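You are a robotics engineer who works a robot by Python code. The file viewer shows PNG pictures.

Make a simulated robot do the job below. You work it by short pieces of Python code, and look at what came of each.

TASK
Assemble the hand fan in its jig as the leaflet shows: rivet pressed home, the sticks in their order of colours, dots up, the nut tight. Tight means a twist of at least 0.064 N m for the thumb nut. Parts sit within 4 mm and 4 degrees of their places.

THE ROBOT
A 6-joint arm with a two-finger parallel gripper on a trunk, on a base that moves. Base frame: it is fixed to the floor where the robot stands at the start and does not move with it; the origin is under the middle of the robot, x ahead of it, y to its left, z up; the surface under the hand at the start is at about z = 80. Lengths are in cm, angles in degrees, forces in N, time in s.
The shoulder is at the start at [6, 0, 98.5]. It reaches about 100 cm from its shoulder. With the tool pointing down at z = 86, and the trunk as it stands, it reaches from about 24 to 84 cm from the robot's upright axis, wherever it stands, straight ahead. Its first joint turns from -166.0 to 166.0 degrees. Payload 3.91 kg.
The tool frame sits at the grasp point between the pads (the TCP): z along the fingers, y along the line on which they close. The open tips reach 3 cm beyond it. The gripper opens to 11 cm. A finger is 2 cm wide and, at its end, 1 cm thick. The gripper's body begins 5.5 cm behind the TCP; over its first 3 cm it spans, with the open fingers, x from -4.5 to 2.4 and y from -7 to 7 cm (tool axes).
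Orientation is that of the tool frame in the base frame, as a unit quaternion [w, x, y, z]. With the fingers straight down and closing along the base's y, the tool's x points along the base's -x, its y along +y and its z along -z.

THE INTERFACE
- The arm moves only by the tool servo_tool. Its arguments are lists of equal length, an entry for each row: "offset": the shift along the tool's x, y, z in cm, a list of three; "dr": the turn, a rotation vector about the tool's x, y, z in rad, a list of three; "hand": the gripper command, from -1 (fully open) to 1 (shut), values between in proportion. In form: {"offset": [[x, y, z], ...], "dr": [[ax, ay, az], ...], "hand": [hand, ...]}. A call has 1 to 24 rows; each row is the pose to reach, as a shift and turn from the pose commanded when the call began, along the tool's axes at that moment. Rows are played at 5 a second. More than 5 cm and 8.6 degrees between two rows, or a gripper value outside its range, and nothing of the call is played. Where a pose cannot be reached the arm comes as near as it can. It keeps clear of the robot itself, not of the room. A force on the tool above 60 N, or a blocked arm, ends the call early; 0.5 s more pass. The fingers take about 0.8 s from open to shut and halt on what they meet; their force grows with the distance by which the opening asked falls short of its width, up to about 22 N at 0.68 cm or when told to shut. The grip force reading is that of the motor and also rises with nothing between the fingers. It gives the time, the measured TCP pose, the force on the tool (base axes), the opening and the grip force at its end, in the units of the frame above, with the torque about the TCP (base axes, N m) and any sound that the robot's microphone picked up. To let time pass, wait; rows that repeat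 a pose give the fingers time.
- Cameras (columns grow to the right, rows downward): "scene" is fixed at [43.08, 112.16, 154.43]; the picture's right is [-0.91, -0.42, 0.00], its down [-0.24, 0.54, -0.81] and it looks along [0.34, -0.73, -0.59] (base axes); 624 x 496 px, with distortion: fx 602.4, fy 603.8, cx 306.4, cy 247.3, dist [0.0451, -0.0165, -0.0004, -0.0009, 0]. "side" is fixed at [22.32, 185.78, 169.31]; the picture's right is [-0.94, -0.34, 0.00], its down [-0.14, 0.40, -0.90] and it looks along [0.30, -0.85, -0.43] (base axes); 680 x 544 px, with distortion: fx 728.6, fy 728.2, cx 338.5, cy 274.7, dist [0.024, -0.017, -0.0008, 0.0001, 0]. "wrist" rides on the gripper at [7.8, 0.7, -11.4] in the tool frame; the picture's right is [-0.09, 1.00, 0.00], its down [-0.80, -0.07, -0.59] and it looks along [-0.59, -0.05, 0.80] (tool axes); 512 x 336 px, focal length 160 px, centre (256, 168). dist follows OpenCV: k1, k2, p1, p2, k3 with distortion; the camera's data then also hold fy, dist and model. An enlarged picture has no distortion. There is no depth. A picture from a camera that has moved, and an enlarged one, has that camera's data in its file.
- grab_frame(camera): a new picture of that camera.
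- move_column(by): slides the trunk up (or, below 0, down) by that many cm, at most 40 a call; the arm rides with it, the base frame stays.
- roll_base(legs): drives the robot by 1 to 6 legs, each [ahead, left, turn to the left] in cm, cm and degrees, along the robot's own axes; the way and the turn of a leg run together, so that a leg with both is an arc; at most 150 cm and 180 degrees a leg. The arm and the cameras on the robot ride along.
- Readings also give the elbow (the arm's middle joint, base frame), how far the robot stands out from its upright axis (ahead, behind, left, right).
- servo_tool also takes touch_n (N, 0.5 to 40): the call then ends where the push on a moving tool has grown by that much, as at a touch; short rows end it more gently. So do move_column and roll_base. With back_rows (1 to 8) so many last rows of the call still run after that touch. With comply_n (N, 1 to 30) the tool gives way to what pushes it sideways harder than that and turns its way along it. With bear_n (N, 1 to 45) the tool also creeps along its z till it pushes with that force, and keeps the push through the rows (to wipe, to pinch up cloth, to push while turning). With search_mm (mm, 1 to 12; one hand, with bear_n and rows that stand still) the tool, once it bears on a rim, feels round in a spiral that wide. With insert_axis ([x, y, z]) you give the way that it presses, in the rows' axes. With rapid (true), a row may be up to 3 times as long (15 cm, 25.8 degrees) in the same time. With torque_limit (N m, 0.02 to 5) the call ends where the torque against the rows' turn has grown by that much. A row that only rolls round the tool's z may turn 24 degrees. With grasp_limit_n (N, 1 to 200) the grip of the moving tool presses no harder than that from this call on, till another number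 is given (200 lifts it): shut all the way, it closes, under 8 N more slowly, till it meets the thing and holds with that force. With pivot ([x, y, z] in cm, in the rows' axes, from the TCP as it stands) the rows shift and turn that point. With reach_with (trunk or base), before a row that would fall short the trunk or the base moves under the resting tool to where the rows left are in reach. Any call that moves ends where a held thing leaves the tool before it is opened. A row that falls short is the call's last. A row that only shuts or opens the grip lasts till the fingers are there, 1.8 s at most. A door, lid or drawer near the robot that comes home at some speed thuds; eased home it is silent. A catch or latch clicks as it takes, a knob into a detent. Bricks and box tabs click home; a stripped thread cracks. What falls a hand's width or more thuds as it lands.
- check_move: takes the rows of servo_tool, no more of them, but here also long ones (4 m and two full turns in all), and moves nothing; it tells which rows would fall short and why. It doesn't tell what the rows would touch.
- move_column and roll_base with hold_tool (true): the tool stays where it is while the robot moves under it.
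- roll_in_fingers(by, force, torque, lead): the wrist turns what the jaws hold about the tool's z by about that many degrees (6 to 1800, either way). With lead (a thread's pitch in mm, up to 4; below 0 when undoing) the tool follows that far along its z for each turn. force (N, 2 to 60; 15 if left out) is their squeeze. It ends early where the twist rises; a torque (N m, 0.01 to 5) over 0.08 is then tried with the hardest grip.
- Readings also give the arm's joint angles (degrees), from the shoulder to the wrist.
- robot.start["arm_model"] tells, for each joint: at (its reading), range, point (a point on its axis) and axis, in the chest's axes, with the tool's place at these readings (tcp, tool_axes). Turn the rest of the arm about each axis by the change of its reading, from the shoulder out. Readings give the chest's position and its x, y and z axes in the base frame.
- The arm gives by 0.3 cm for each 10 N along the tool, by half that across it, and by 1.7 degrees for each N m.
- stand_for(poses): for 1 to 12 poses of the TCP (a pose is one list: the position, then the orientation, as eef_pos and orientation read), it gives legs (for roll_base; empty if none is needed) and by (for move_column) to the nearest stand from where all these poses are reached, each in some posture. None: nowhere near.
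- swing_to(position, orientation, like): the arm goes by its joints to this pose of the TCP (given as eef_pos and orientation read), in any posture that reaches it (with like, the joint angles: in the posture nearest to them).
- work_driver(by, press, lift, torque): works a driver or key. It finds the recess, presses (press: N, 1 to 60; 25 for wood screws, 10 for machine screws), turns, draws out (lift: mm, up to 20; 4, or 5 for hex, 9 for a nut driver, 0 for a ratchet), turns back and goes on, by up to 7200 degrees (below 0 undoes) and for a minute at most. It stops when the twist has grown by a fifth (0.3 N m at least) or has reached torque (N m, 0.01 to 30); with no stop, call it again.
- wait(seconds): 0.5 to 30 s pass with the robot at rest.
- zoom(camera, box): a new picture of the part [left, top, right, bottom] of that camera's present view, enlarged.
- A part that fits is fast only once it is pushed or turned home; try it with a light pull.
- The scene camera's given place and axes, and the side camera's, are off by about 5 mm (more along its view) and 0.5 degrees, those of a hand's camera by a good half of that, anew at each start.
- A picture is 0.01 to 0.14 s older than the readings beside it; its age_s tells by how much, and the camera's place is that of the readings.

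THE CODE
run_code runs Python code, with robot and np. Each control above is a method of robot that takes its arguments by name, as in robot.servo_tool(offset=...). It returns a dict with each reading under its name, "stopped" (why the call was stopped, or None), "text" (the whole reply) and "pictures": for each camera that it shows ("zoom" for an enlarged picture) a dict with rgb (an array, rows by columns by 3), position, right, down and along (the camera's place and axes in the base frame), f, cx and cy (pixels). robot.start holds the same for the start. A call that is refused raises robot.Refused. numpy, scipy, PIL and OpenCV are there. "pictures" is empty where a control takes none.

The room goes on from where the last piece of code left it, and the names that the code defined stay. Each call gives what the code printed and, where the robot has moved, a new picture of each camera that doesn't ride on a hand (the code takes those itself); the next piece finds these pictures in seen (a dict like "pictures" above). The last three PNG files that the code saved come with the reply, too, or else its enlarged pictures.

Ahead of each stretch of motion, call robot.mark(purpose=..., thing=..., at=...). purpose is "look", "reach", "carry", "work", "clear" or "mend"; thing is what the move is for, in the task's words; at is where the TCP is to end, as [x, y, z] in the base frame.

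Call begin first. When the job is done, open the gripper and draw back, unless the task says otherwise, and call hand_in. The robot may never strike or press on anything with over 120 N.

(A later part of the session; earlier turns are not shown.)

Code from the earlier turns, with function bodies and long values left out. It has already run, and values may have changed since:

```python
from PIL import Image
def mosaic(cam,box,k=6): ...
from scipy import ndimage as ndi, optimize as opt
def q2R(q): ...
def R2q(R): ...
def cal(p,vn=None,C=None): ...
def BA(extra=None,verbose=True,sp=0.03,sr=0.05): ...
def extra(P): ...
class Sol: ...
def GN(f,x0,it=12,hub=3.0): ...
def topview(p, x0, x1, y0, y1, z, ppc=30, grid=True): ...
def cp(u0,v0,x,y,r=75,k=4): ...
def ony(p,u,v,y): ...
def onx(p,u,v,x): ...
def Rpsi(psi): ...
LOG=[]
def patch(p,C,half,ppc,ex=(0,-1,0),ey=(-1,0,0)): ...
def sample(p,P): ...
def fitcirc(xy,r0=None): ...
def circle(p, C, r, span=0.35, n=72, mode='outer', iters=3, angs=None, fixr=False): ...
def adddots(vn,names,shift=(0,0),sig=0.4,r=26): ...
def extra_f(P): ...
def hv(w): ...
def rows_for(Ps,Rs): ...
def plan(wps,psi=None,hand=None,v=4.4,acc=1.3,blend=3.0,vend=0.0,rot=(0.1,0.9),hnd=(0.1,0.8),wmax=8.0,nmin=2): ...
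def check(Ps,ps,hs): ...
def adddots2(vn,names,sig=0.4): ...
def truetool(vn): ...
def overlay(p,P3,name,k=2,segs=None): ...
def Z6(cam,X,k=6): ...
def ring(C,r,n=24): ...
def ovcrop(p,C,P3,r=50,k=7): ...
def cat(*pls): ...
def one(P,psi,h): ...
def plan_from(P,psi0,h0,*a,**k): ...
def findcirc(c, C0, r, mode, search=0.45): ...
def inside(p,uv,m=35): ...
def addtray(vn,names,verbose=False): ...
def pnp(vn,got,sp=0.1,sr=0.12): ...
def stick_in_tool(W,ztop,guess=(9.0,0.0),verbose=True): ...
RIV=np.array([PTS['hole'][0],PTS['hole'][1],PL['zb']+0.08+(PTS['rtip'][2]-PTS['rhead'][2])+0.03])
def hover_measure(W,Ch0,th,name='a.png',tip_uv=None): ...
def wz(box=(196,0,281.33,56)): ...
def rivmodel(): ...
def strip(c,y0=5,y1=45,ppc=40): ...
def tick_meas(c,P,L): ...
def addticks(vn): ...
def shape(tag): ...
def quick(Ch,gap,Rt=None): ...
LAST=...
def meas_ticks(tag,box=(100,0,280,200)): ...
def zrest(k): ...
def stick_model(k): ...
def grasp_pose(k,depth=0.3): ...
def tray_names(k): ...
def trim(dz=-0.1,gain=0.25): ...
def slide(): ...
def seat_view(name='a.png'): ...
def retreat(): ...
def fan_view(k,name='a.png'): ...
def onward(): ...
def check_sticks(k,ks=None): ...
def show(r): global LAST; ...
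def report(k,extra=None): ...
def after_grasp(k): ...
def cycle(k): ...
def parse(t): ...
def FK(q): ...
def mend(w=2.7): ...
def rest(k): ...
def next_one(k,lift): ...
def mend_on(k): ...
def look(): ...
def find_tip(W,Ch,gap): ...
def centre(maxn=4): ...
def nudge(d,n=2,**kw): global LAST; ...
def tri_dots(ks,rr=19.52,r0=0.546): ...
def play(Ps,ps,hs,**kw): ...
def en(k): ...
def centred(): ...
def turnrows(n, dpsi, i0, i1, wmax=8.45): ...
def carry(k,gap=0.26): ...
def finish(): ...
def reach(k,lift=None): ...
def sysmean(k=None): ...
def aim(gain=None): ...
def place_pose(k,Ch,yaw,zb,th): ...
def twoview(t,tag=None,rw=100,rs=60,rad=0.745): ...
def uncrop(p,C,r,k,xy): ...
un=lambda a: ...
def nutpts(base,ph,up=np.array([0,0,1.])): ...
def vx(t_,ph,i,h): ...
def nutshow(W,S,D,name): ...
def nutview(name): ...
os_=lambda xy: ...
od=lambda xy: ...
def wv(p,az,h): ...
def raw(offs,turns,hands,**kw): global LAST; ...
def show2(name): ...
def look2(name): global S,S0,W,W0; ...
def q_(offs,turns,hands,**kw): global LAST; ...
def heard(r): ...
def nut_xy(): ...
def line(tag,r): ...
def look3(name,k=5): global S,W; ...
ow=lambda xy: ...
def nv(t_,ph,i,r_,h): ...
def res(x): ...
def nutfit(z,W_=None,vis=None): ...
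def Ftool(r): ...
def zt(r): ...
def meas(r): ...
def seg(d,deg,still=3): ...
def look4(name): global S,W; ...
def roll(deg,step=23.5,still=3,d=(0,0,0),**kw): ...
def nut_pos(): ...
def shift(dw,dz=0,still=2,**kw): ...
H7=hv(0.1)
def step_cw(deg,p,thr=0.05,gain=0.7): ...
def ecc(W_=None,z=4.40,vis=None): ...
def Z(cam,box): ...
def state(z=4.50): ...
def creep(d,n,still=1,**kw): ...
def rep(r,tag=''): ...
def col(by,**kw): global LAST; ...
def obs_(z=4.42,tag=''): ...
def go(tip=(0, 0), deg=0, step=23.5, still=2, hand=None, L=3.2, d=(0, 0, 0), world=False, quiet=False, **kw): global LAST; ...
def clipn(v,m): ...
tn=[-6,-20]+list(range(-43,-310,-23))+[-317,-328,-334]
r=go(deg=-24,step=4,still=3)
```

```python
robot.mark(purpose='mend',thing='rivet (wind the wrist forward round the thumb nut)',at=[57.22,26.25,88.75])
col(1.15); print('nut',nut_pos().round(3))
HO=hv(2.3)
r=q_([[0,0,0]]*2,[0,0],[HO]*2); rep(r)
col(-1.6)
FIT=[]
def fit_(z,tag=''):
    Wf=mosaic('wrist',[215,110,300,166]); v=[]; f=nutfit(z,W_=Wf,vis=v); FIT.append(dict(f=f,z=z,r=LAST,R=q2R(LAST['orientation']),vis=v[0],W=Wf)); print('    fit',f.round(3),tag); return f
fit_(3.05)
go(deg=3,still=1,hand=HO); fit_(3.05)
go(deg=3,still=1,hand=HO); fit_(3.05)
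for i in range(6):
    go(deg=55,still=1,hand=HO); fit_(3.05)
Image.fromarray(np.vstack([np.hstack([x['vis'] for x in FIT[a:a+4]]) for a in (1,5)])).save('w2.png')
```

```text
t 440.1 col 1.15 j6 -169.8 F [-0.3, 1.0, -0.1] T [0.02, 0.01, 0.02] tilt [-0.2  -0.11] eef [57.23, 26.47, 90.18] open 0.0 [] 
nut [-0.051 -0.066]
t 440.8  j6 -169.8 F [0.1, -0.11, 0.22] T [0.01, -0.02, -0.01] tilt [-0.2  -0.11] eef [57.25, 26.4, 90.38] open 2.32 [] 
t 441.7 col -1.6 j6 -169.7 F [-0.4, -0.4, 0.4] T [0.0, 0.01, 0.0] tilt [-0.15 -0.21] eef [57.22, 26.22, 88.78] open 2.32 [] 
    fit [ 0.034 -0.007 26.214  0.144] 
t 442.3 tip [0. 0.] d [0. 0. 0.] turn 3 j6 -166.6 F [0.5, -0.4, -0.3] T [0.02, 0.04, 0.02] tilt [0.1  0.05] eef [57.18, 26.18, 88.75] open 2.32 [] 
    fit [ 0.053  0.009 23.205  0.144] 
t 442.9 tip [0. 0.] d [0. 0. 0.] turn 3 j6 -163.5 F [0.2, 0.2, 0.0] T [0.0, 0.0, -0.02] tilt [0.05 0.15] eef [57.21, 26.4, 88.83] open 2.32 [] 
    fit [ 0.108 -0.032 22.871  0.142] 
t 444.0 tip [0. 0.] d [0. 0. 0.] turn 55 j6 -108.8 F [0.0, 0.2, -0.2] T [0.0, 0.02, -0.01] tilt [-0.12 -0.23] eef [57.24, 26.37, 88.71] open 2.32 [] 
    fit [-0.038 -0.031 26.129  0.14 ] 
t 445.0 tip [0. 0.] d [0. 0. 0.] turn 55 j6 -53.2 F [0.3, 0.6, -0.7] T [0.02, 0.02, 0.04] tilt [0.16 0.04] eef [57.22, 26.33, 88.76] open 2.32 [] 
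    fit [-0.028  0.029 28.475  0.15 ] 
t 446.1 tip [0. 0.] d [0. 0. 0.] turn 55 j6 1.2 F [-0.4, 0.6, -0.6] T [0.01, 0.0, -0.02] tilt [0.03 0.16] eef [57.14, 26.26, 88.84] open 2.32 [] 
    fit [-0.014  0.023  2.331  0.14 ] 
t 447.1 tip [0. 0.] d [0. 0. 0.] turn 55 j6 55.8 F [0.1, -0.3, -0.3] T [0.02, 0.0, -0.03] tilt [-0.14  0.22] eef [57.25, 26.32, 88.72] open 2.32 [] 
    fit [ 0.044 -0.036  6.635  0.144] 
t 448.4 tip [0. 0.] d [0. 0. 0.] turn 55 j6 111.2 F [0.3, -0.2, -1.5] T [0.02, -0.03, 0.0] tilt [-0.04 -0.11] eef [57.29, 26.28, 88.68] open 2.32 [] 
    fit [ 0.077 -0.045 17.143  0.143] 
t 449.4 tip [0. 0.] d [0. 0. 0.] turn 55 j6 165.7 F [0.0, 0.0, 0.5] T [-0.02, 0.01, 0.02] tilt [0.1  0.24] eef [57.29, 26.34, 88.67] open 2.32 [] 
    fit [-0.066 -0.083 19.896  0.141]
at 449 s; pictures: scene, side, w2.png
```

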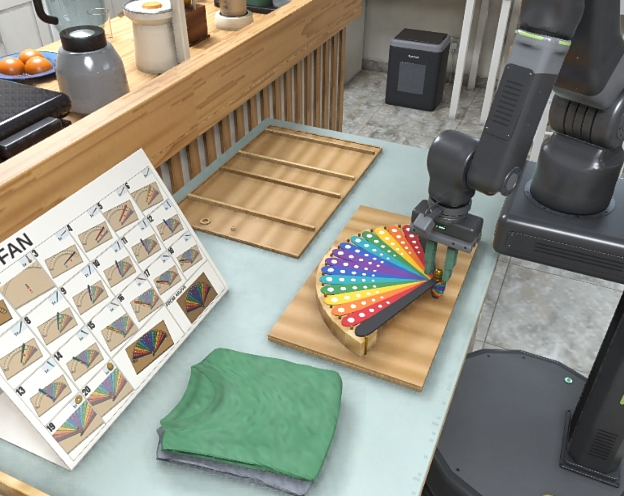

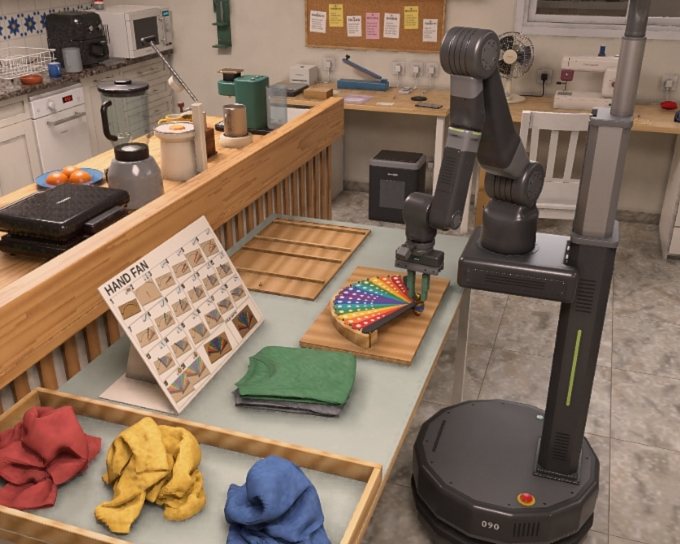

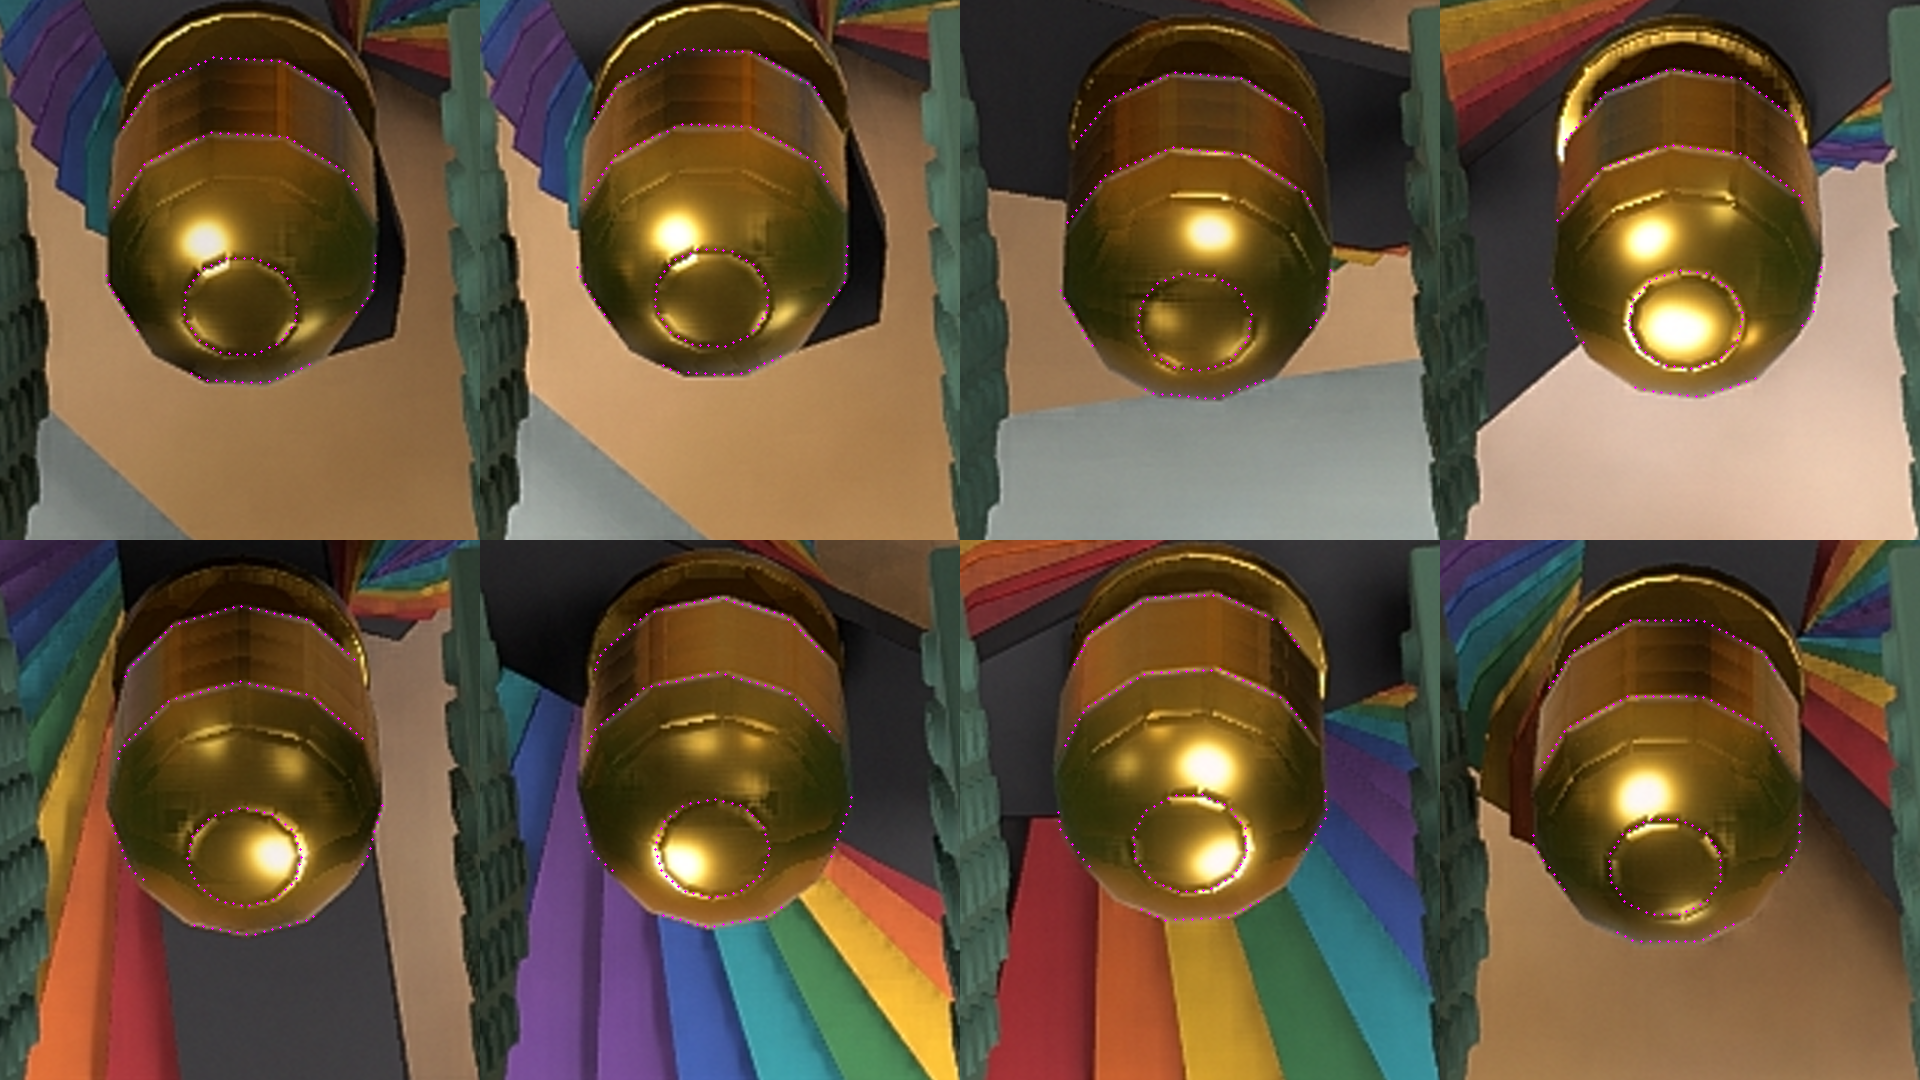

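```python
robot.mark(purpose='mend',thing='rivet (press it home while turning the thumb nut back)',at=[57.22,26.25,90.1])
col(1.65)
r=q_([[0,0,0]]*3,[0]*3,[H7]*3); rep(r); obs_(4.65)
col(-1.15); obs_(4.40)
def brisk(total=-331):
    n=int(np.ceil((abs(total)-37)/23)); mid=list(np.linspace(20,abs(total)-17,n+1)); tn=[6]+mid+[abs(total)-6,abs(total)]
    tn=[np.sign(total)*a for a in tn]; r=q_([[0,0,0]]*(len(tn)+2),tn+[tn[-1]]*2,[H7]*(len(tn)+2)); rep(r,'brisk %g'%total); return r
if 20<LAST['force'][2]<40:
    brisk(-332); obs_(4.40)
look4('w1')
```

```text
t 450.2 col 1.65 j6 165.6 F [1.3, 0.2, 0.5] T [-0.02, 0.0, -0.02] tilt [0.1  0.24] eef [57.33, 26.45, 90.38] open 2.32 [] 
t 451.4  j6 165.7 F [0.02, -0.16, 0.12] T [-0.01, -0.01, -0.02] tilt [0.1  0.24] eef [57.27, 26.32, 90.48] open 0.01 [] 
    nut [-0.051 -0.066] ecc [-0.023 -0.013 23.265] 
t 452.2 col -1.15 j6 165.4 F [-0.7, 0.5, 25.8] T [-0.01, 0.07, 0.03] tilt [0.02 0.32] eef [57.18, 26.33, 90.21] open 0.01 [] 
    nut [-0.126  0.036] ecc [-0.024 -0.035 23.193] 
t 456.1 brisk -332 j6 -165.6 F [-0.48, -0.71, 27.98] T [-0.06, -0.06, -0.02] tilt [0.21 0.36] eef [57.27, 26.28, 90.17] open 0.01 [] 
    nut [0.047 0.038] ecc [-0.067  0.128 19.599]
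at 456 s; pictures: scene, side, w1.png
```

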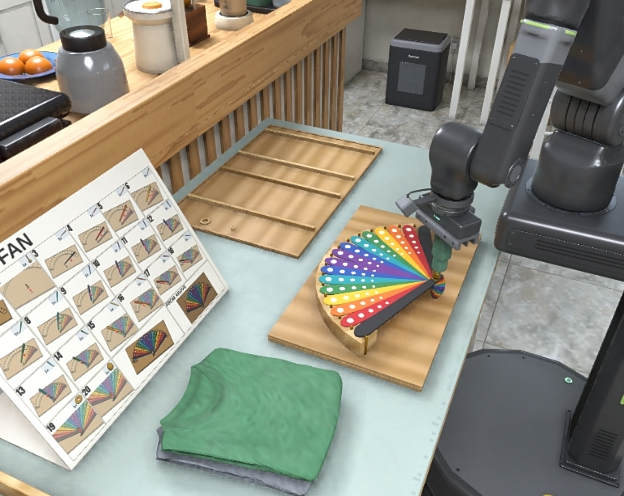

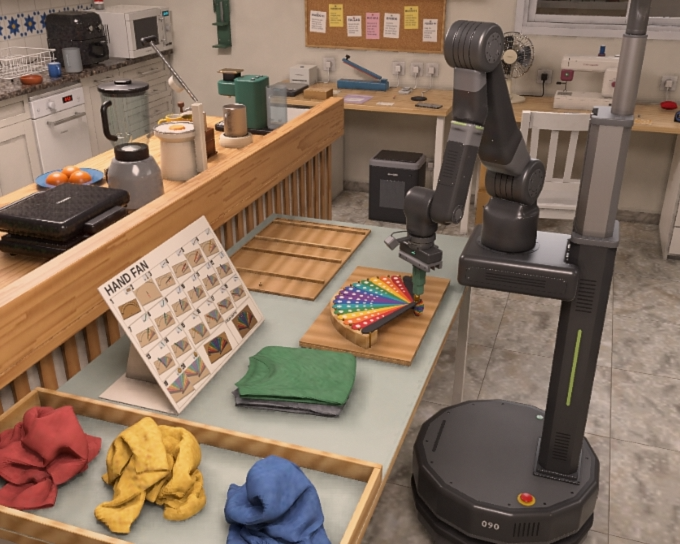

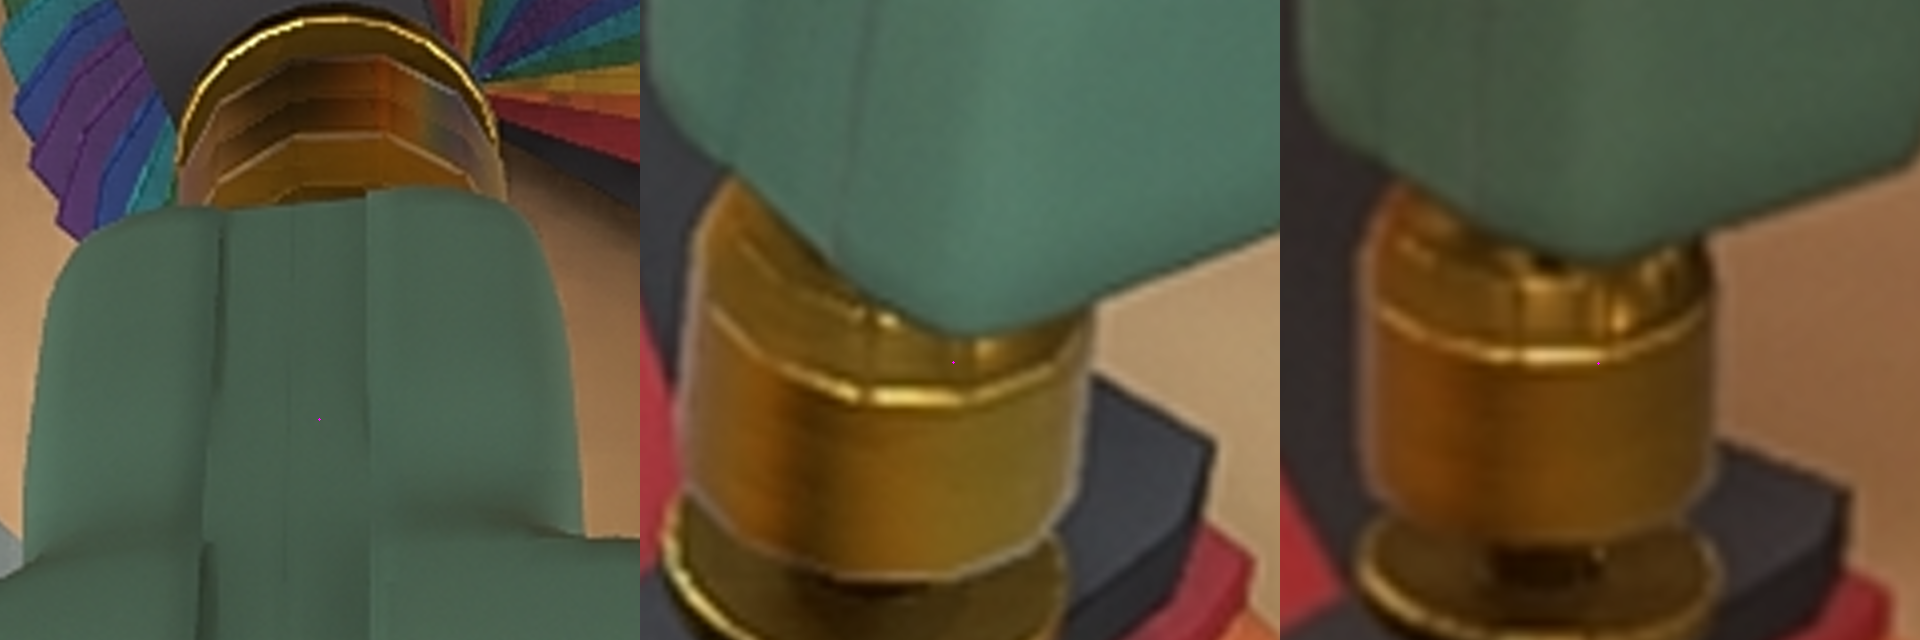

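```python
def nut_pos(adv=0.0):
    S=cal(Z6('scene',RIV+[0,0,-1])); im=ovcrop(S,RIV,[RIV+[0,0,9]],r=45,k=8).astype(np.float32); G=0
    for y in range(410,470,6):
        yy=int(y+211*adv); row=ndi.gaussian_filter1d(np.log(20+im[yy-3:yy+4].mean(0)),3,axis=0); g=np.linalg.norm(np.gradient(row,axis=0),axis=1)
        G=G+ndi.shift(np.minimum(g,0.08),0.14*(y-425),order=1)
    best=max((G[l]+G[l+w],l+w/2) for l in range(40,270) for w in range(388,412)); xc=best[1]; c=int(xc); ys=[]
    for x in range(c-40,c+61,10):
        col_=ndi.gaussian_filter1d(im[:,x-4:x+5].mean((1,2)),2.5); rg=col_-ndi.gaussian_filter1d(col_,14)
        lo=int(365+211*adv); y=lo+np.argmax(rg[lo:lo+85]); ys.append(y+(x-c-20)**2/700)
    u=(xc-350)/268+0.015; v=(np.median(ys)-392-211*adv)/165
    return np.array([-0.987*u-0.16*v,-0.16*u+0.987*v])
p=nut_pos(); print(p)
r=go(d=(-p[0]-0.02,-p[1],0),world=True,still=2); obs_(4.40); look4('w1')
```

```text
[0.212 0.054]
t 456.8 tip [0. 0.] d [-0.182 -0.154  0.   ] turn 0 j6 -165.0 F [0.3, -1.45, 28.29] T [-0.08, -0.12, 0.02] tilt [0.21 0.36] eef [57.11, 26.34, 90.2] open 0.01 [] 
    nut [0.08 0.1 ] ecc [-0.071  0.14   2.357]
at 457 s; pictures: scene, side, w1.png
```

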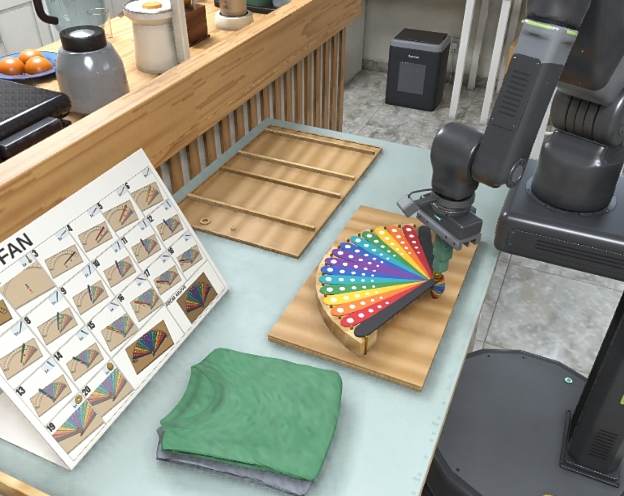

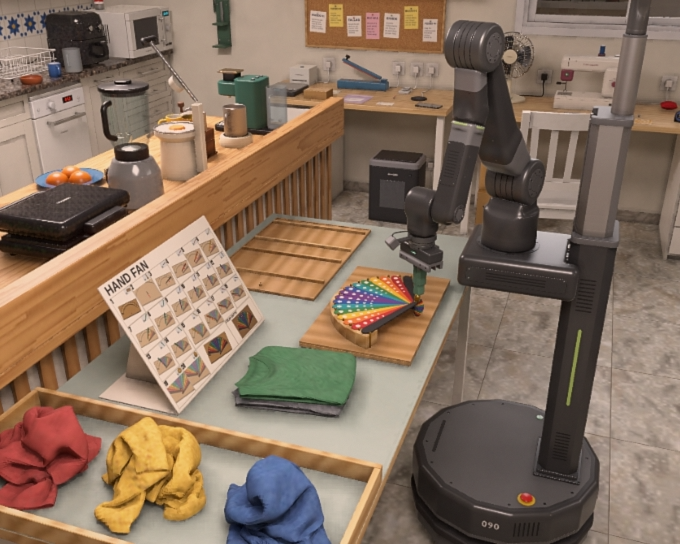

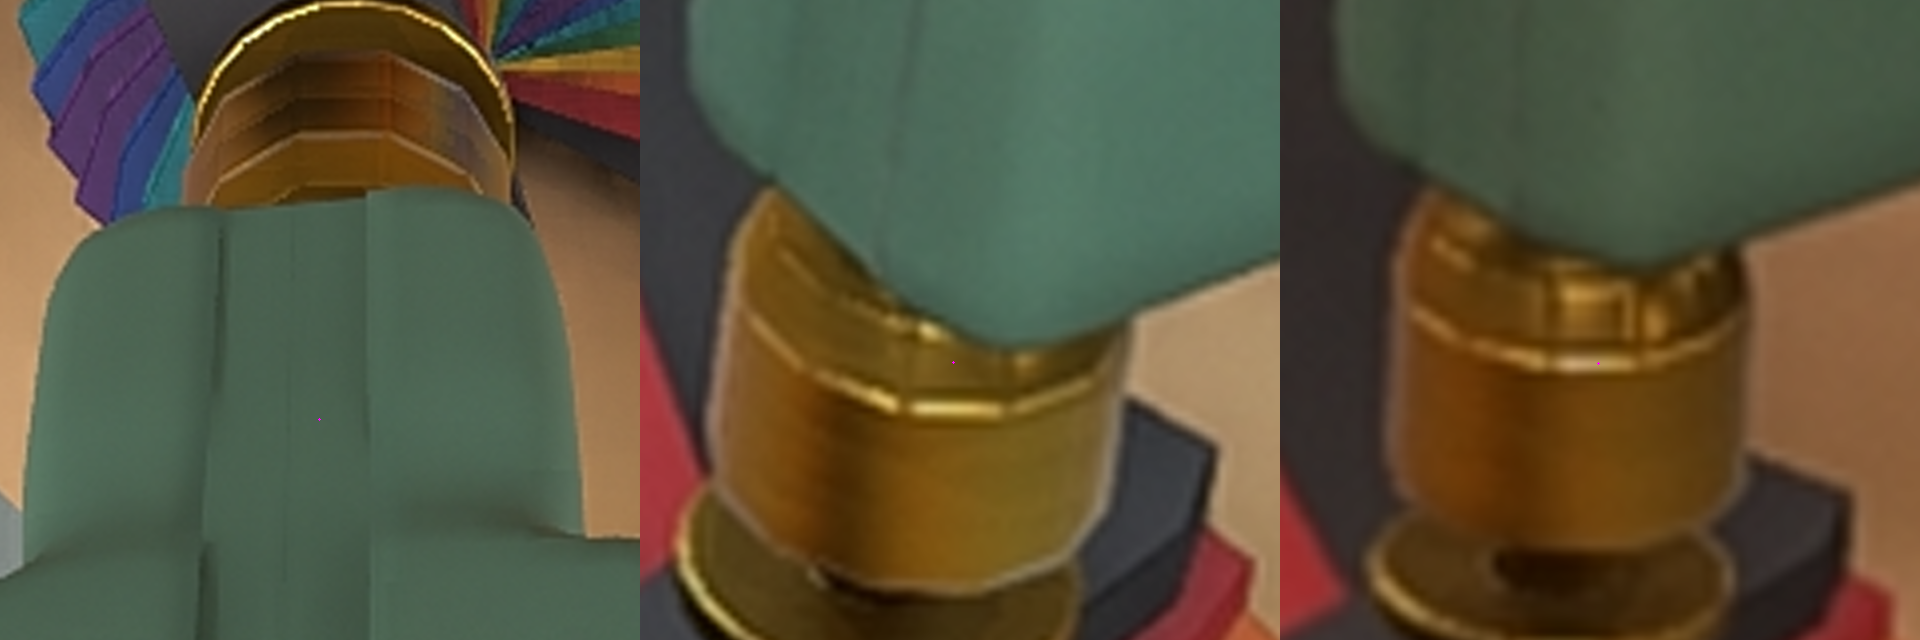

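```python
def centre_air(z,target=(0.01,0.02),tol=0.03,n=5):
    for i in range(n):
        p,e=obs_(z); err=e[:2]-target
        if np.linalg.norm(err)<tol: return True
        go(d=(0.7*err[0],0.7*err[1],0),tip=(1e-3,0) if np.linalg.norm(err)<0.07 else (0,0),deg=0,still=1)
    obs_(z); return False
col(1.2); go(deg=332,still=1)
print(centre_air(4.65)); look4('w1')
```

```text
t 457.7 col 1.2 j6 -165.9 F [-0.1, 0.0, 1.0] T [0.02, 0.0, 0.0] tilt [0.   0.26] eef [57.03, 26.34, 90.56] open 0.01 [] 
t 461.1 tip [0. 0.] d [0. 0. 0.] turn 332 j6 166.7 F [-0.1, 0.2, 0.1] T [0.0, -0.04, -0.02] tilt [ 0.06 -0.25] eef [57.04, 26.37, 90.38] open 0.01 [] 
    nut [ 0.044 -0.048] ecc [ 0.12   0.139 20.12 ] 
t 461.5 tip [0. 0.] d [0.077 0.083 0.   ] turn 0 j6 166.6 F [-0.4, -0.1, 0.1] T [-0.01, -0.01, 0.0] tilt [ 0.06 -0.25] eef [57.03, 26.38, 90.37] open 0.01 [] 
    nut [ 0.044 -0.047] ecc [ 0.106  0.147 20.698] 
t 462.1 tip [0. 0.] d [0.067 0.089 0.   ] turn 0 j6 166.3 F [-0.7, 0.3, 0.4] T [-0.01, 0.02, 0.02] tilt [ 0.06 -0.25] eef [57.4, 26.46, 90.39] open 0.01 [] 
    nut [ 0.044 -0.048] ecc [-0.024  0.007 17.566] 
t 462.8 tip [0.001 0.   ] d [-0.024 -0.009  0.   ] turn 0 j6 166.3 F [0.1, 0.6, 0.2] T [0.0, -0.03, -0.02] tilt [ 0.06 -0.25] eef [57.29, 26.45, 90.47] open 0.01 [] 
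    nut [ 0.044 -0.048] ecc [ 0.026  0.009 20.122] 
True
at 463 s; pictures: scene, side, w1.png
```

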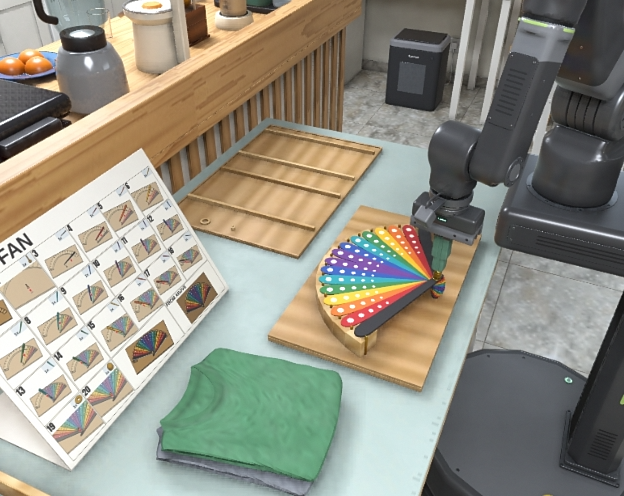

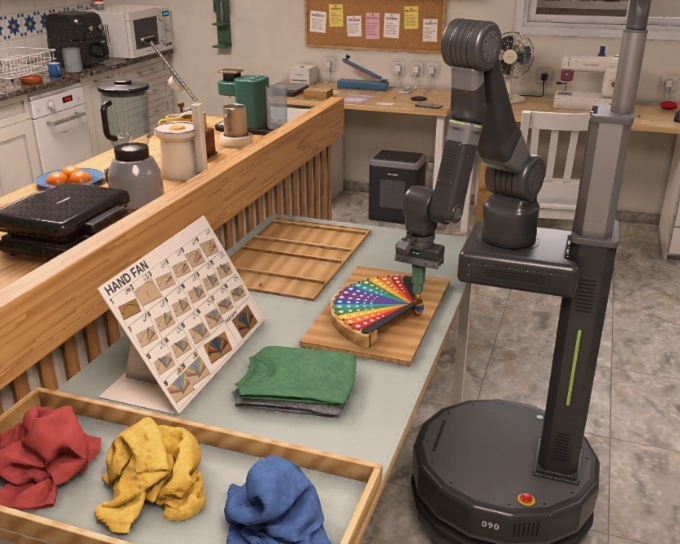

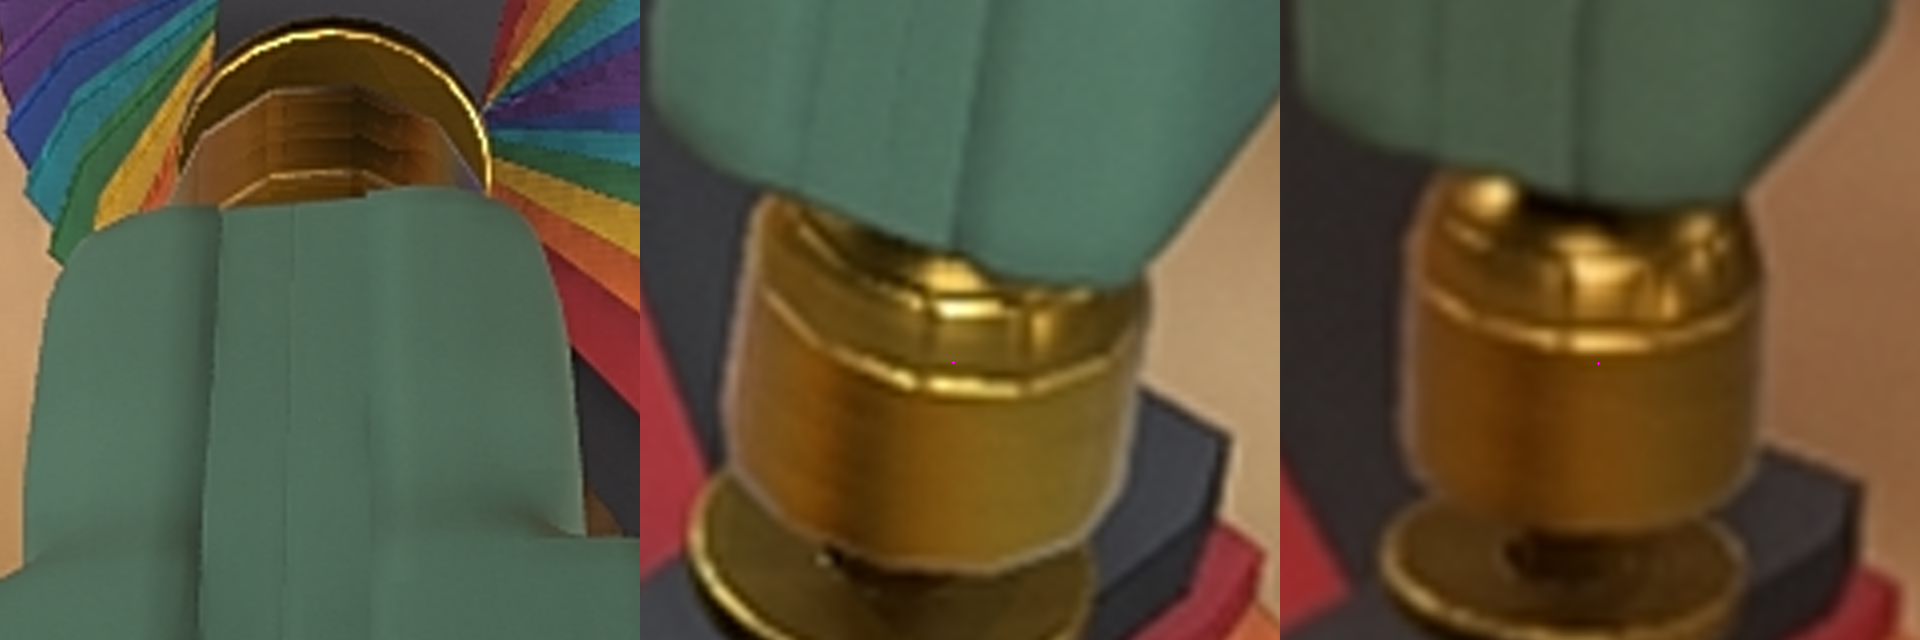

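```python
vis=[]
for k in range(2): print(ecc(z=4.65,vis=vis).round(3))
Image.fromarray(np.hstack(vis)).save('e1.png')
g=robot.grab_frame(camera='wrist'); print(g['text'])
print(LOG[-3]); print(LOG[-2])
```

```text
[ 0.029  0.014 20.898  0.142]
[ 0.025  0.009 20.123  0.142]
taken
time_s: 461.5
eef_pos: [57.03, 26.38, 90.37]
orientation: [0.002, 0.758, 0.652, -0.001]
force: [-0.4, -0.1, 0.1]
ft_torque: [-0.01, -0.01, 0.0]
opening: 0.01
grip_force: 17.2
joint angles: [-67.7, 42.9, 0.0, 120.6, -0.3, 16.7, 166.6]
elbow: [49.09, 23.56, 146.86]
joints allow a turn about the tool's z of: [0.0, -340.0]
trunk travel left (down, up): [-53.6, 0.4]
robot x, y, heading: [33.52, 0.11, -0.0]
stands out: [29.7, 28.0, 36.6, 28.0]
chest position: [33.25, 0.11, 111.92]
chest axes: [[1.0, 0.0001, -0.0001], [-0.0001, 1.0, -0.0013], [0.0001, 0.0013, 1.0]]
time_s: 462.1
eef_pos: [57.4, 26.46, 90.39]
orientation: [0.002, 0.758, 0.652, -0.001]
force: [-0.7, 0.3, 0.4]
ft_torque: [-0.01, 0.02, 0.02]
opening: 0.01
grip_force: 17.9
joint angles: [-67.5, 43.0, 0.0, 120.3, -0.3, 16.8, 166.3]
elbow: [49.21, 23.61, 146.77]
joints allow a turn about the tool's z of: [0.0, -340.0]
trunk travel left (down, up): [-53.6, 0.4]
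robot x, y, heading: [33.52, 0.11, -0.0]
stands out: [29.9, 28.0, 36.7, 28.0]
chest position: [33.25, 0.11, 111.92]
chest axes: [[1.0, 0.0001, -0.0002], [-0.0001, 1.0, -0.0013], [0.0002, 0.0013, 1.0]]
at 463 s; pictures: e1.png
```

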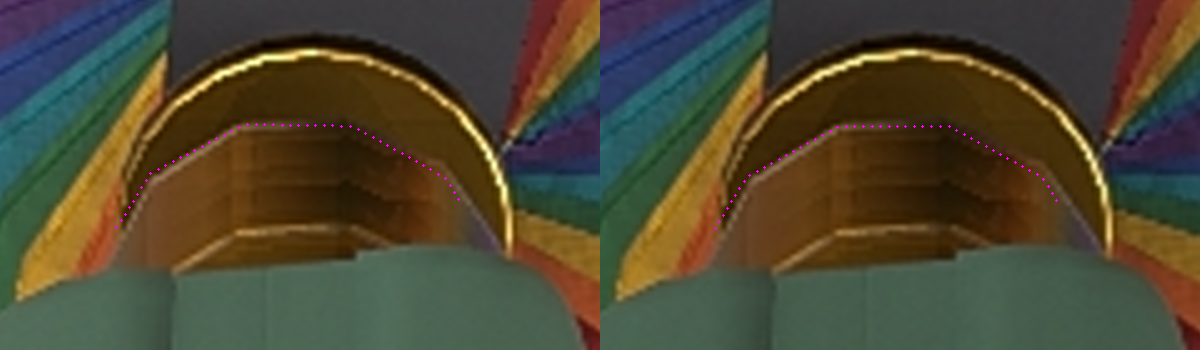

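```python
col(-1.28); obs_(4.40)
if 22<LAST['force'][2]<40:
    brisk(-332); obs_(4.40)
look4('w1')
```

```text
t 463.6 col -1.28 j6 166.9 F [1.3, 0.1, 29.1] T [-0.05, -0.05, 0.03] tilt [ 0.32 -0.02] eef [57.33, 26.55, 90.16] open 0.01 [] 
    nut [0.026 0.059] ecc [-0.041  0.043 19.72 ] 
t 467.6 brisk -332 j6 -165.8 F [-0.26, -0.42, 30.92] T [0.02, 0.08, 0.0] tilt [0.26 0.26] eef [57.24, 26.57, 90.14] open 0.01 [] 
    nut [-0.045  0.123] ecc [0.048 0.07  9.061]
at 468 s; pictures: scene, side, w1.png
```

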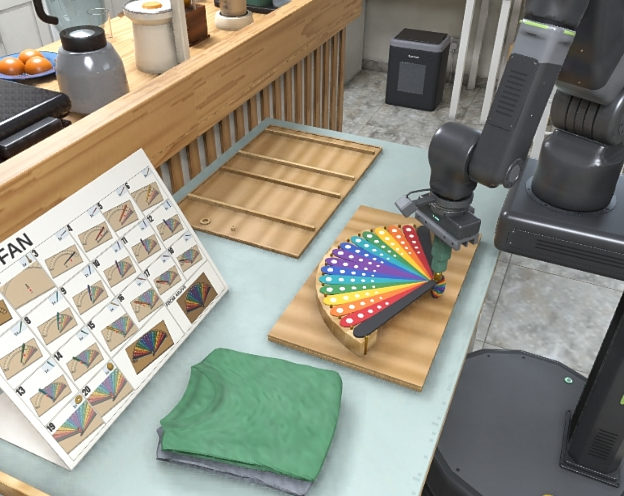

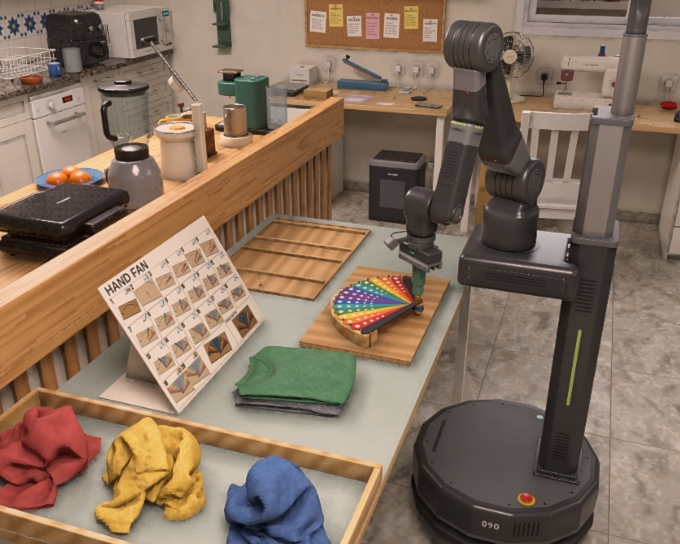

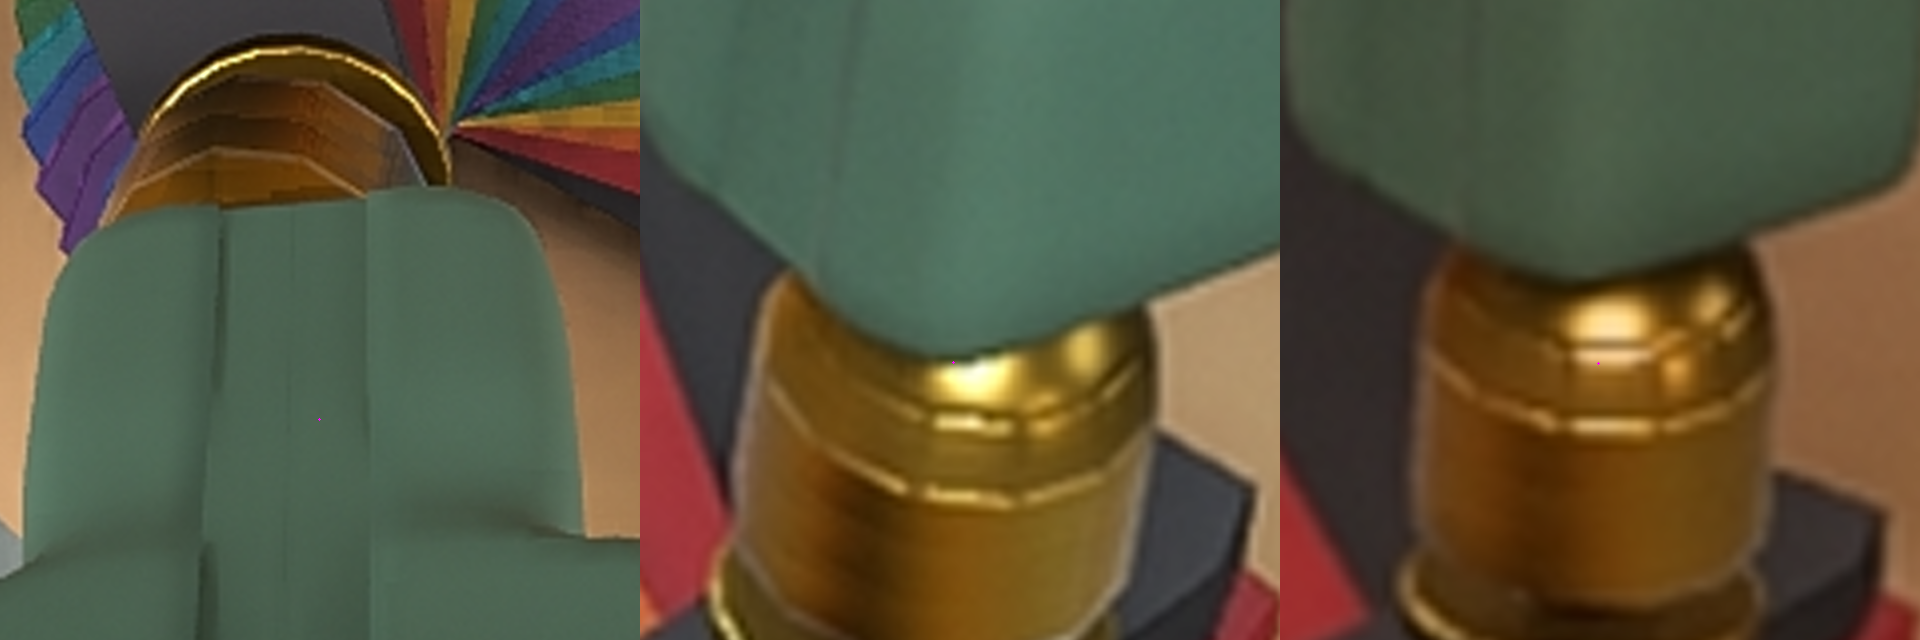

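```python
S=cal(Z6('scene',RIV+[0,0,-1])); D=cal(Z6('side',RIV+[0,0,-1]))
a=ovcrop(S,RIV-[0,0,1.8],[RIV],r=120,k=4); b=ovcrop(D,RIV-[0,0,1.8],[RIV],r=96,k=5)
Image.fromarray(np.hstack([a,b])).save('w2.png')
```

```text
at 468 s; pictures: w2.png
```

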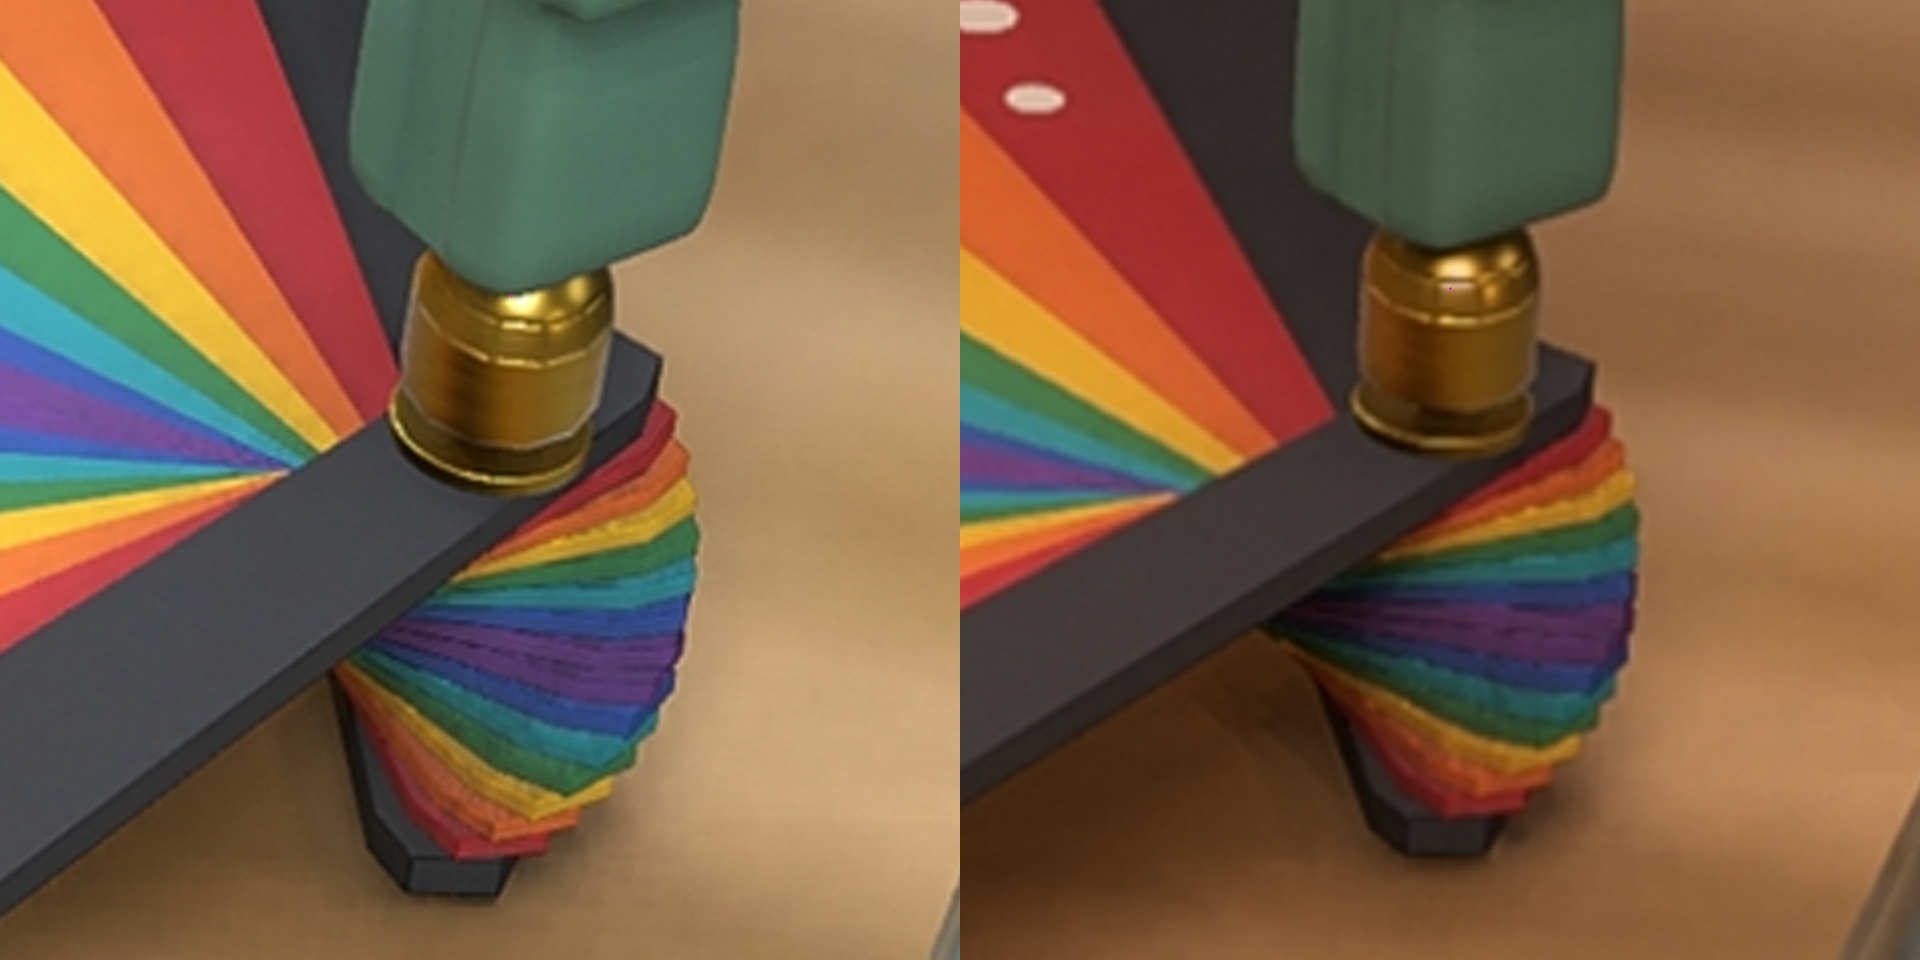

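```python
robot.mark(purpose='mend',thing='rivet (set it upright)',at=[57.26,25.9,90.1])
Rm=q2R(LAST['orientation']); d=Rm.T@np.array([0.03,-0.55,0]); d[2]=0
r=q_([d*k for k in (0.25,0.55,0.85,1,1,1)],[0]*6,[H7]*6); rep(r); print(nut_pos()); look4('w1')
```

```text
t 468.9  j6 -166.1 F [0.14, -0.58, 27.82] T [0.1, -0.01, -0.01] tilt [0.31 0.41] eef [57.18, 25.99, 89.97] open 0.01 [] 
[-0.123  0.116]
at 469 s; pictures: scene, side, w1.png
```

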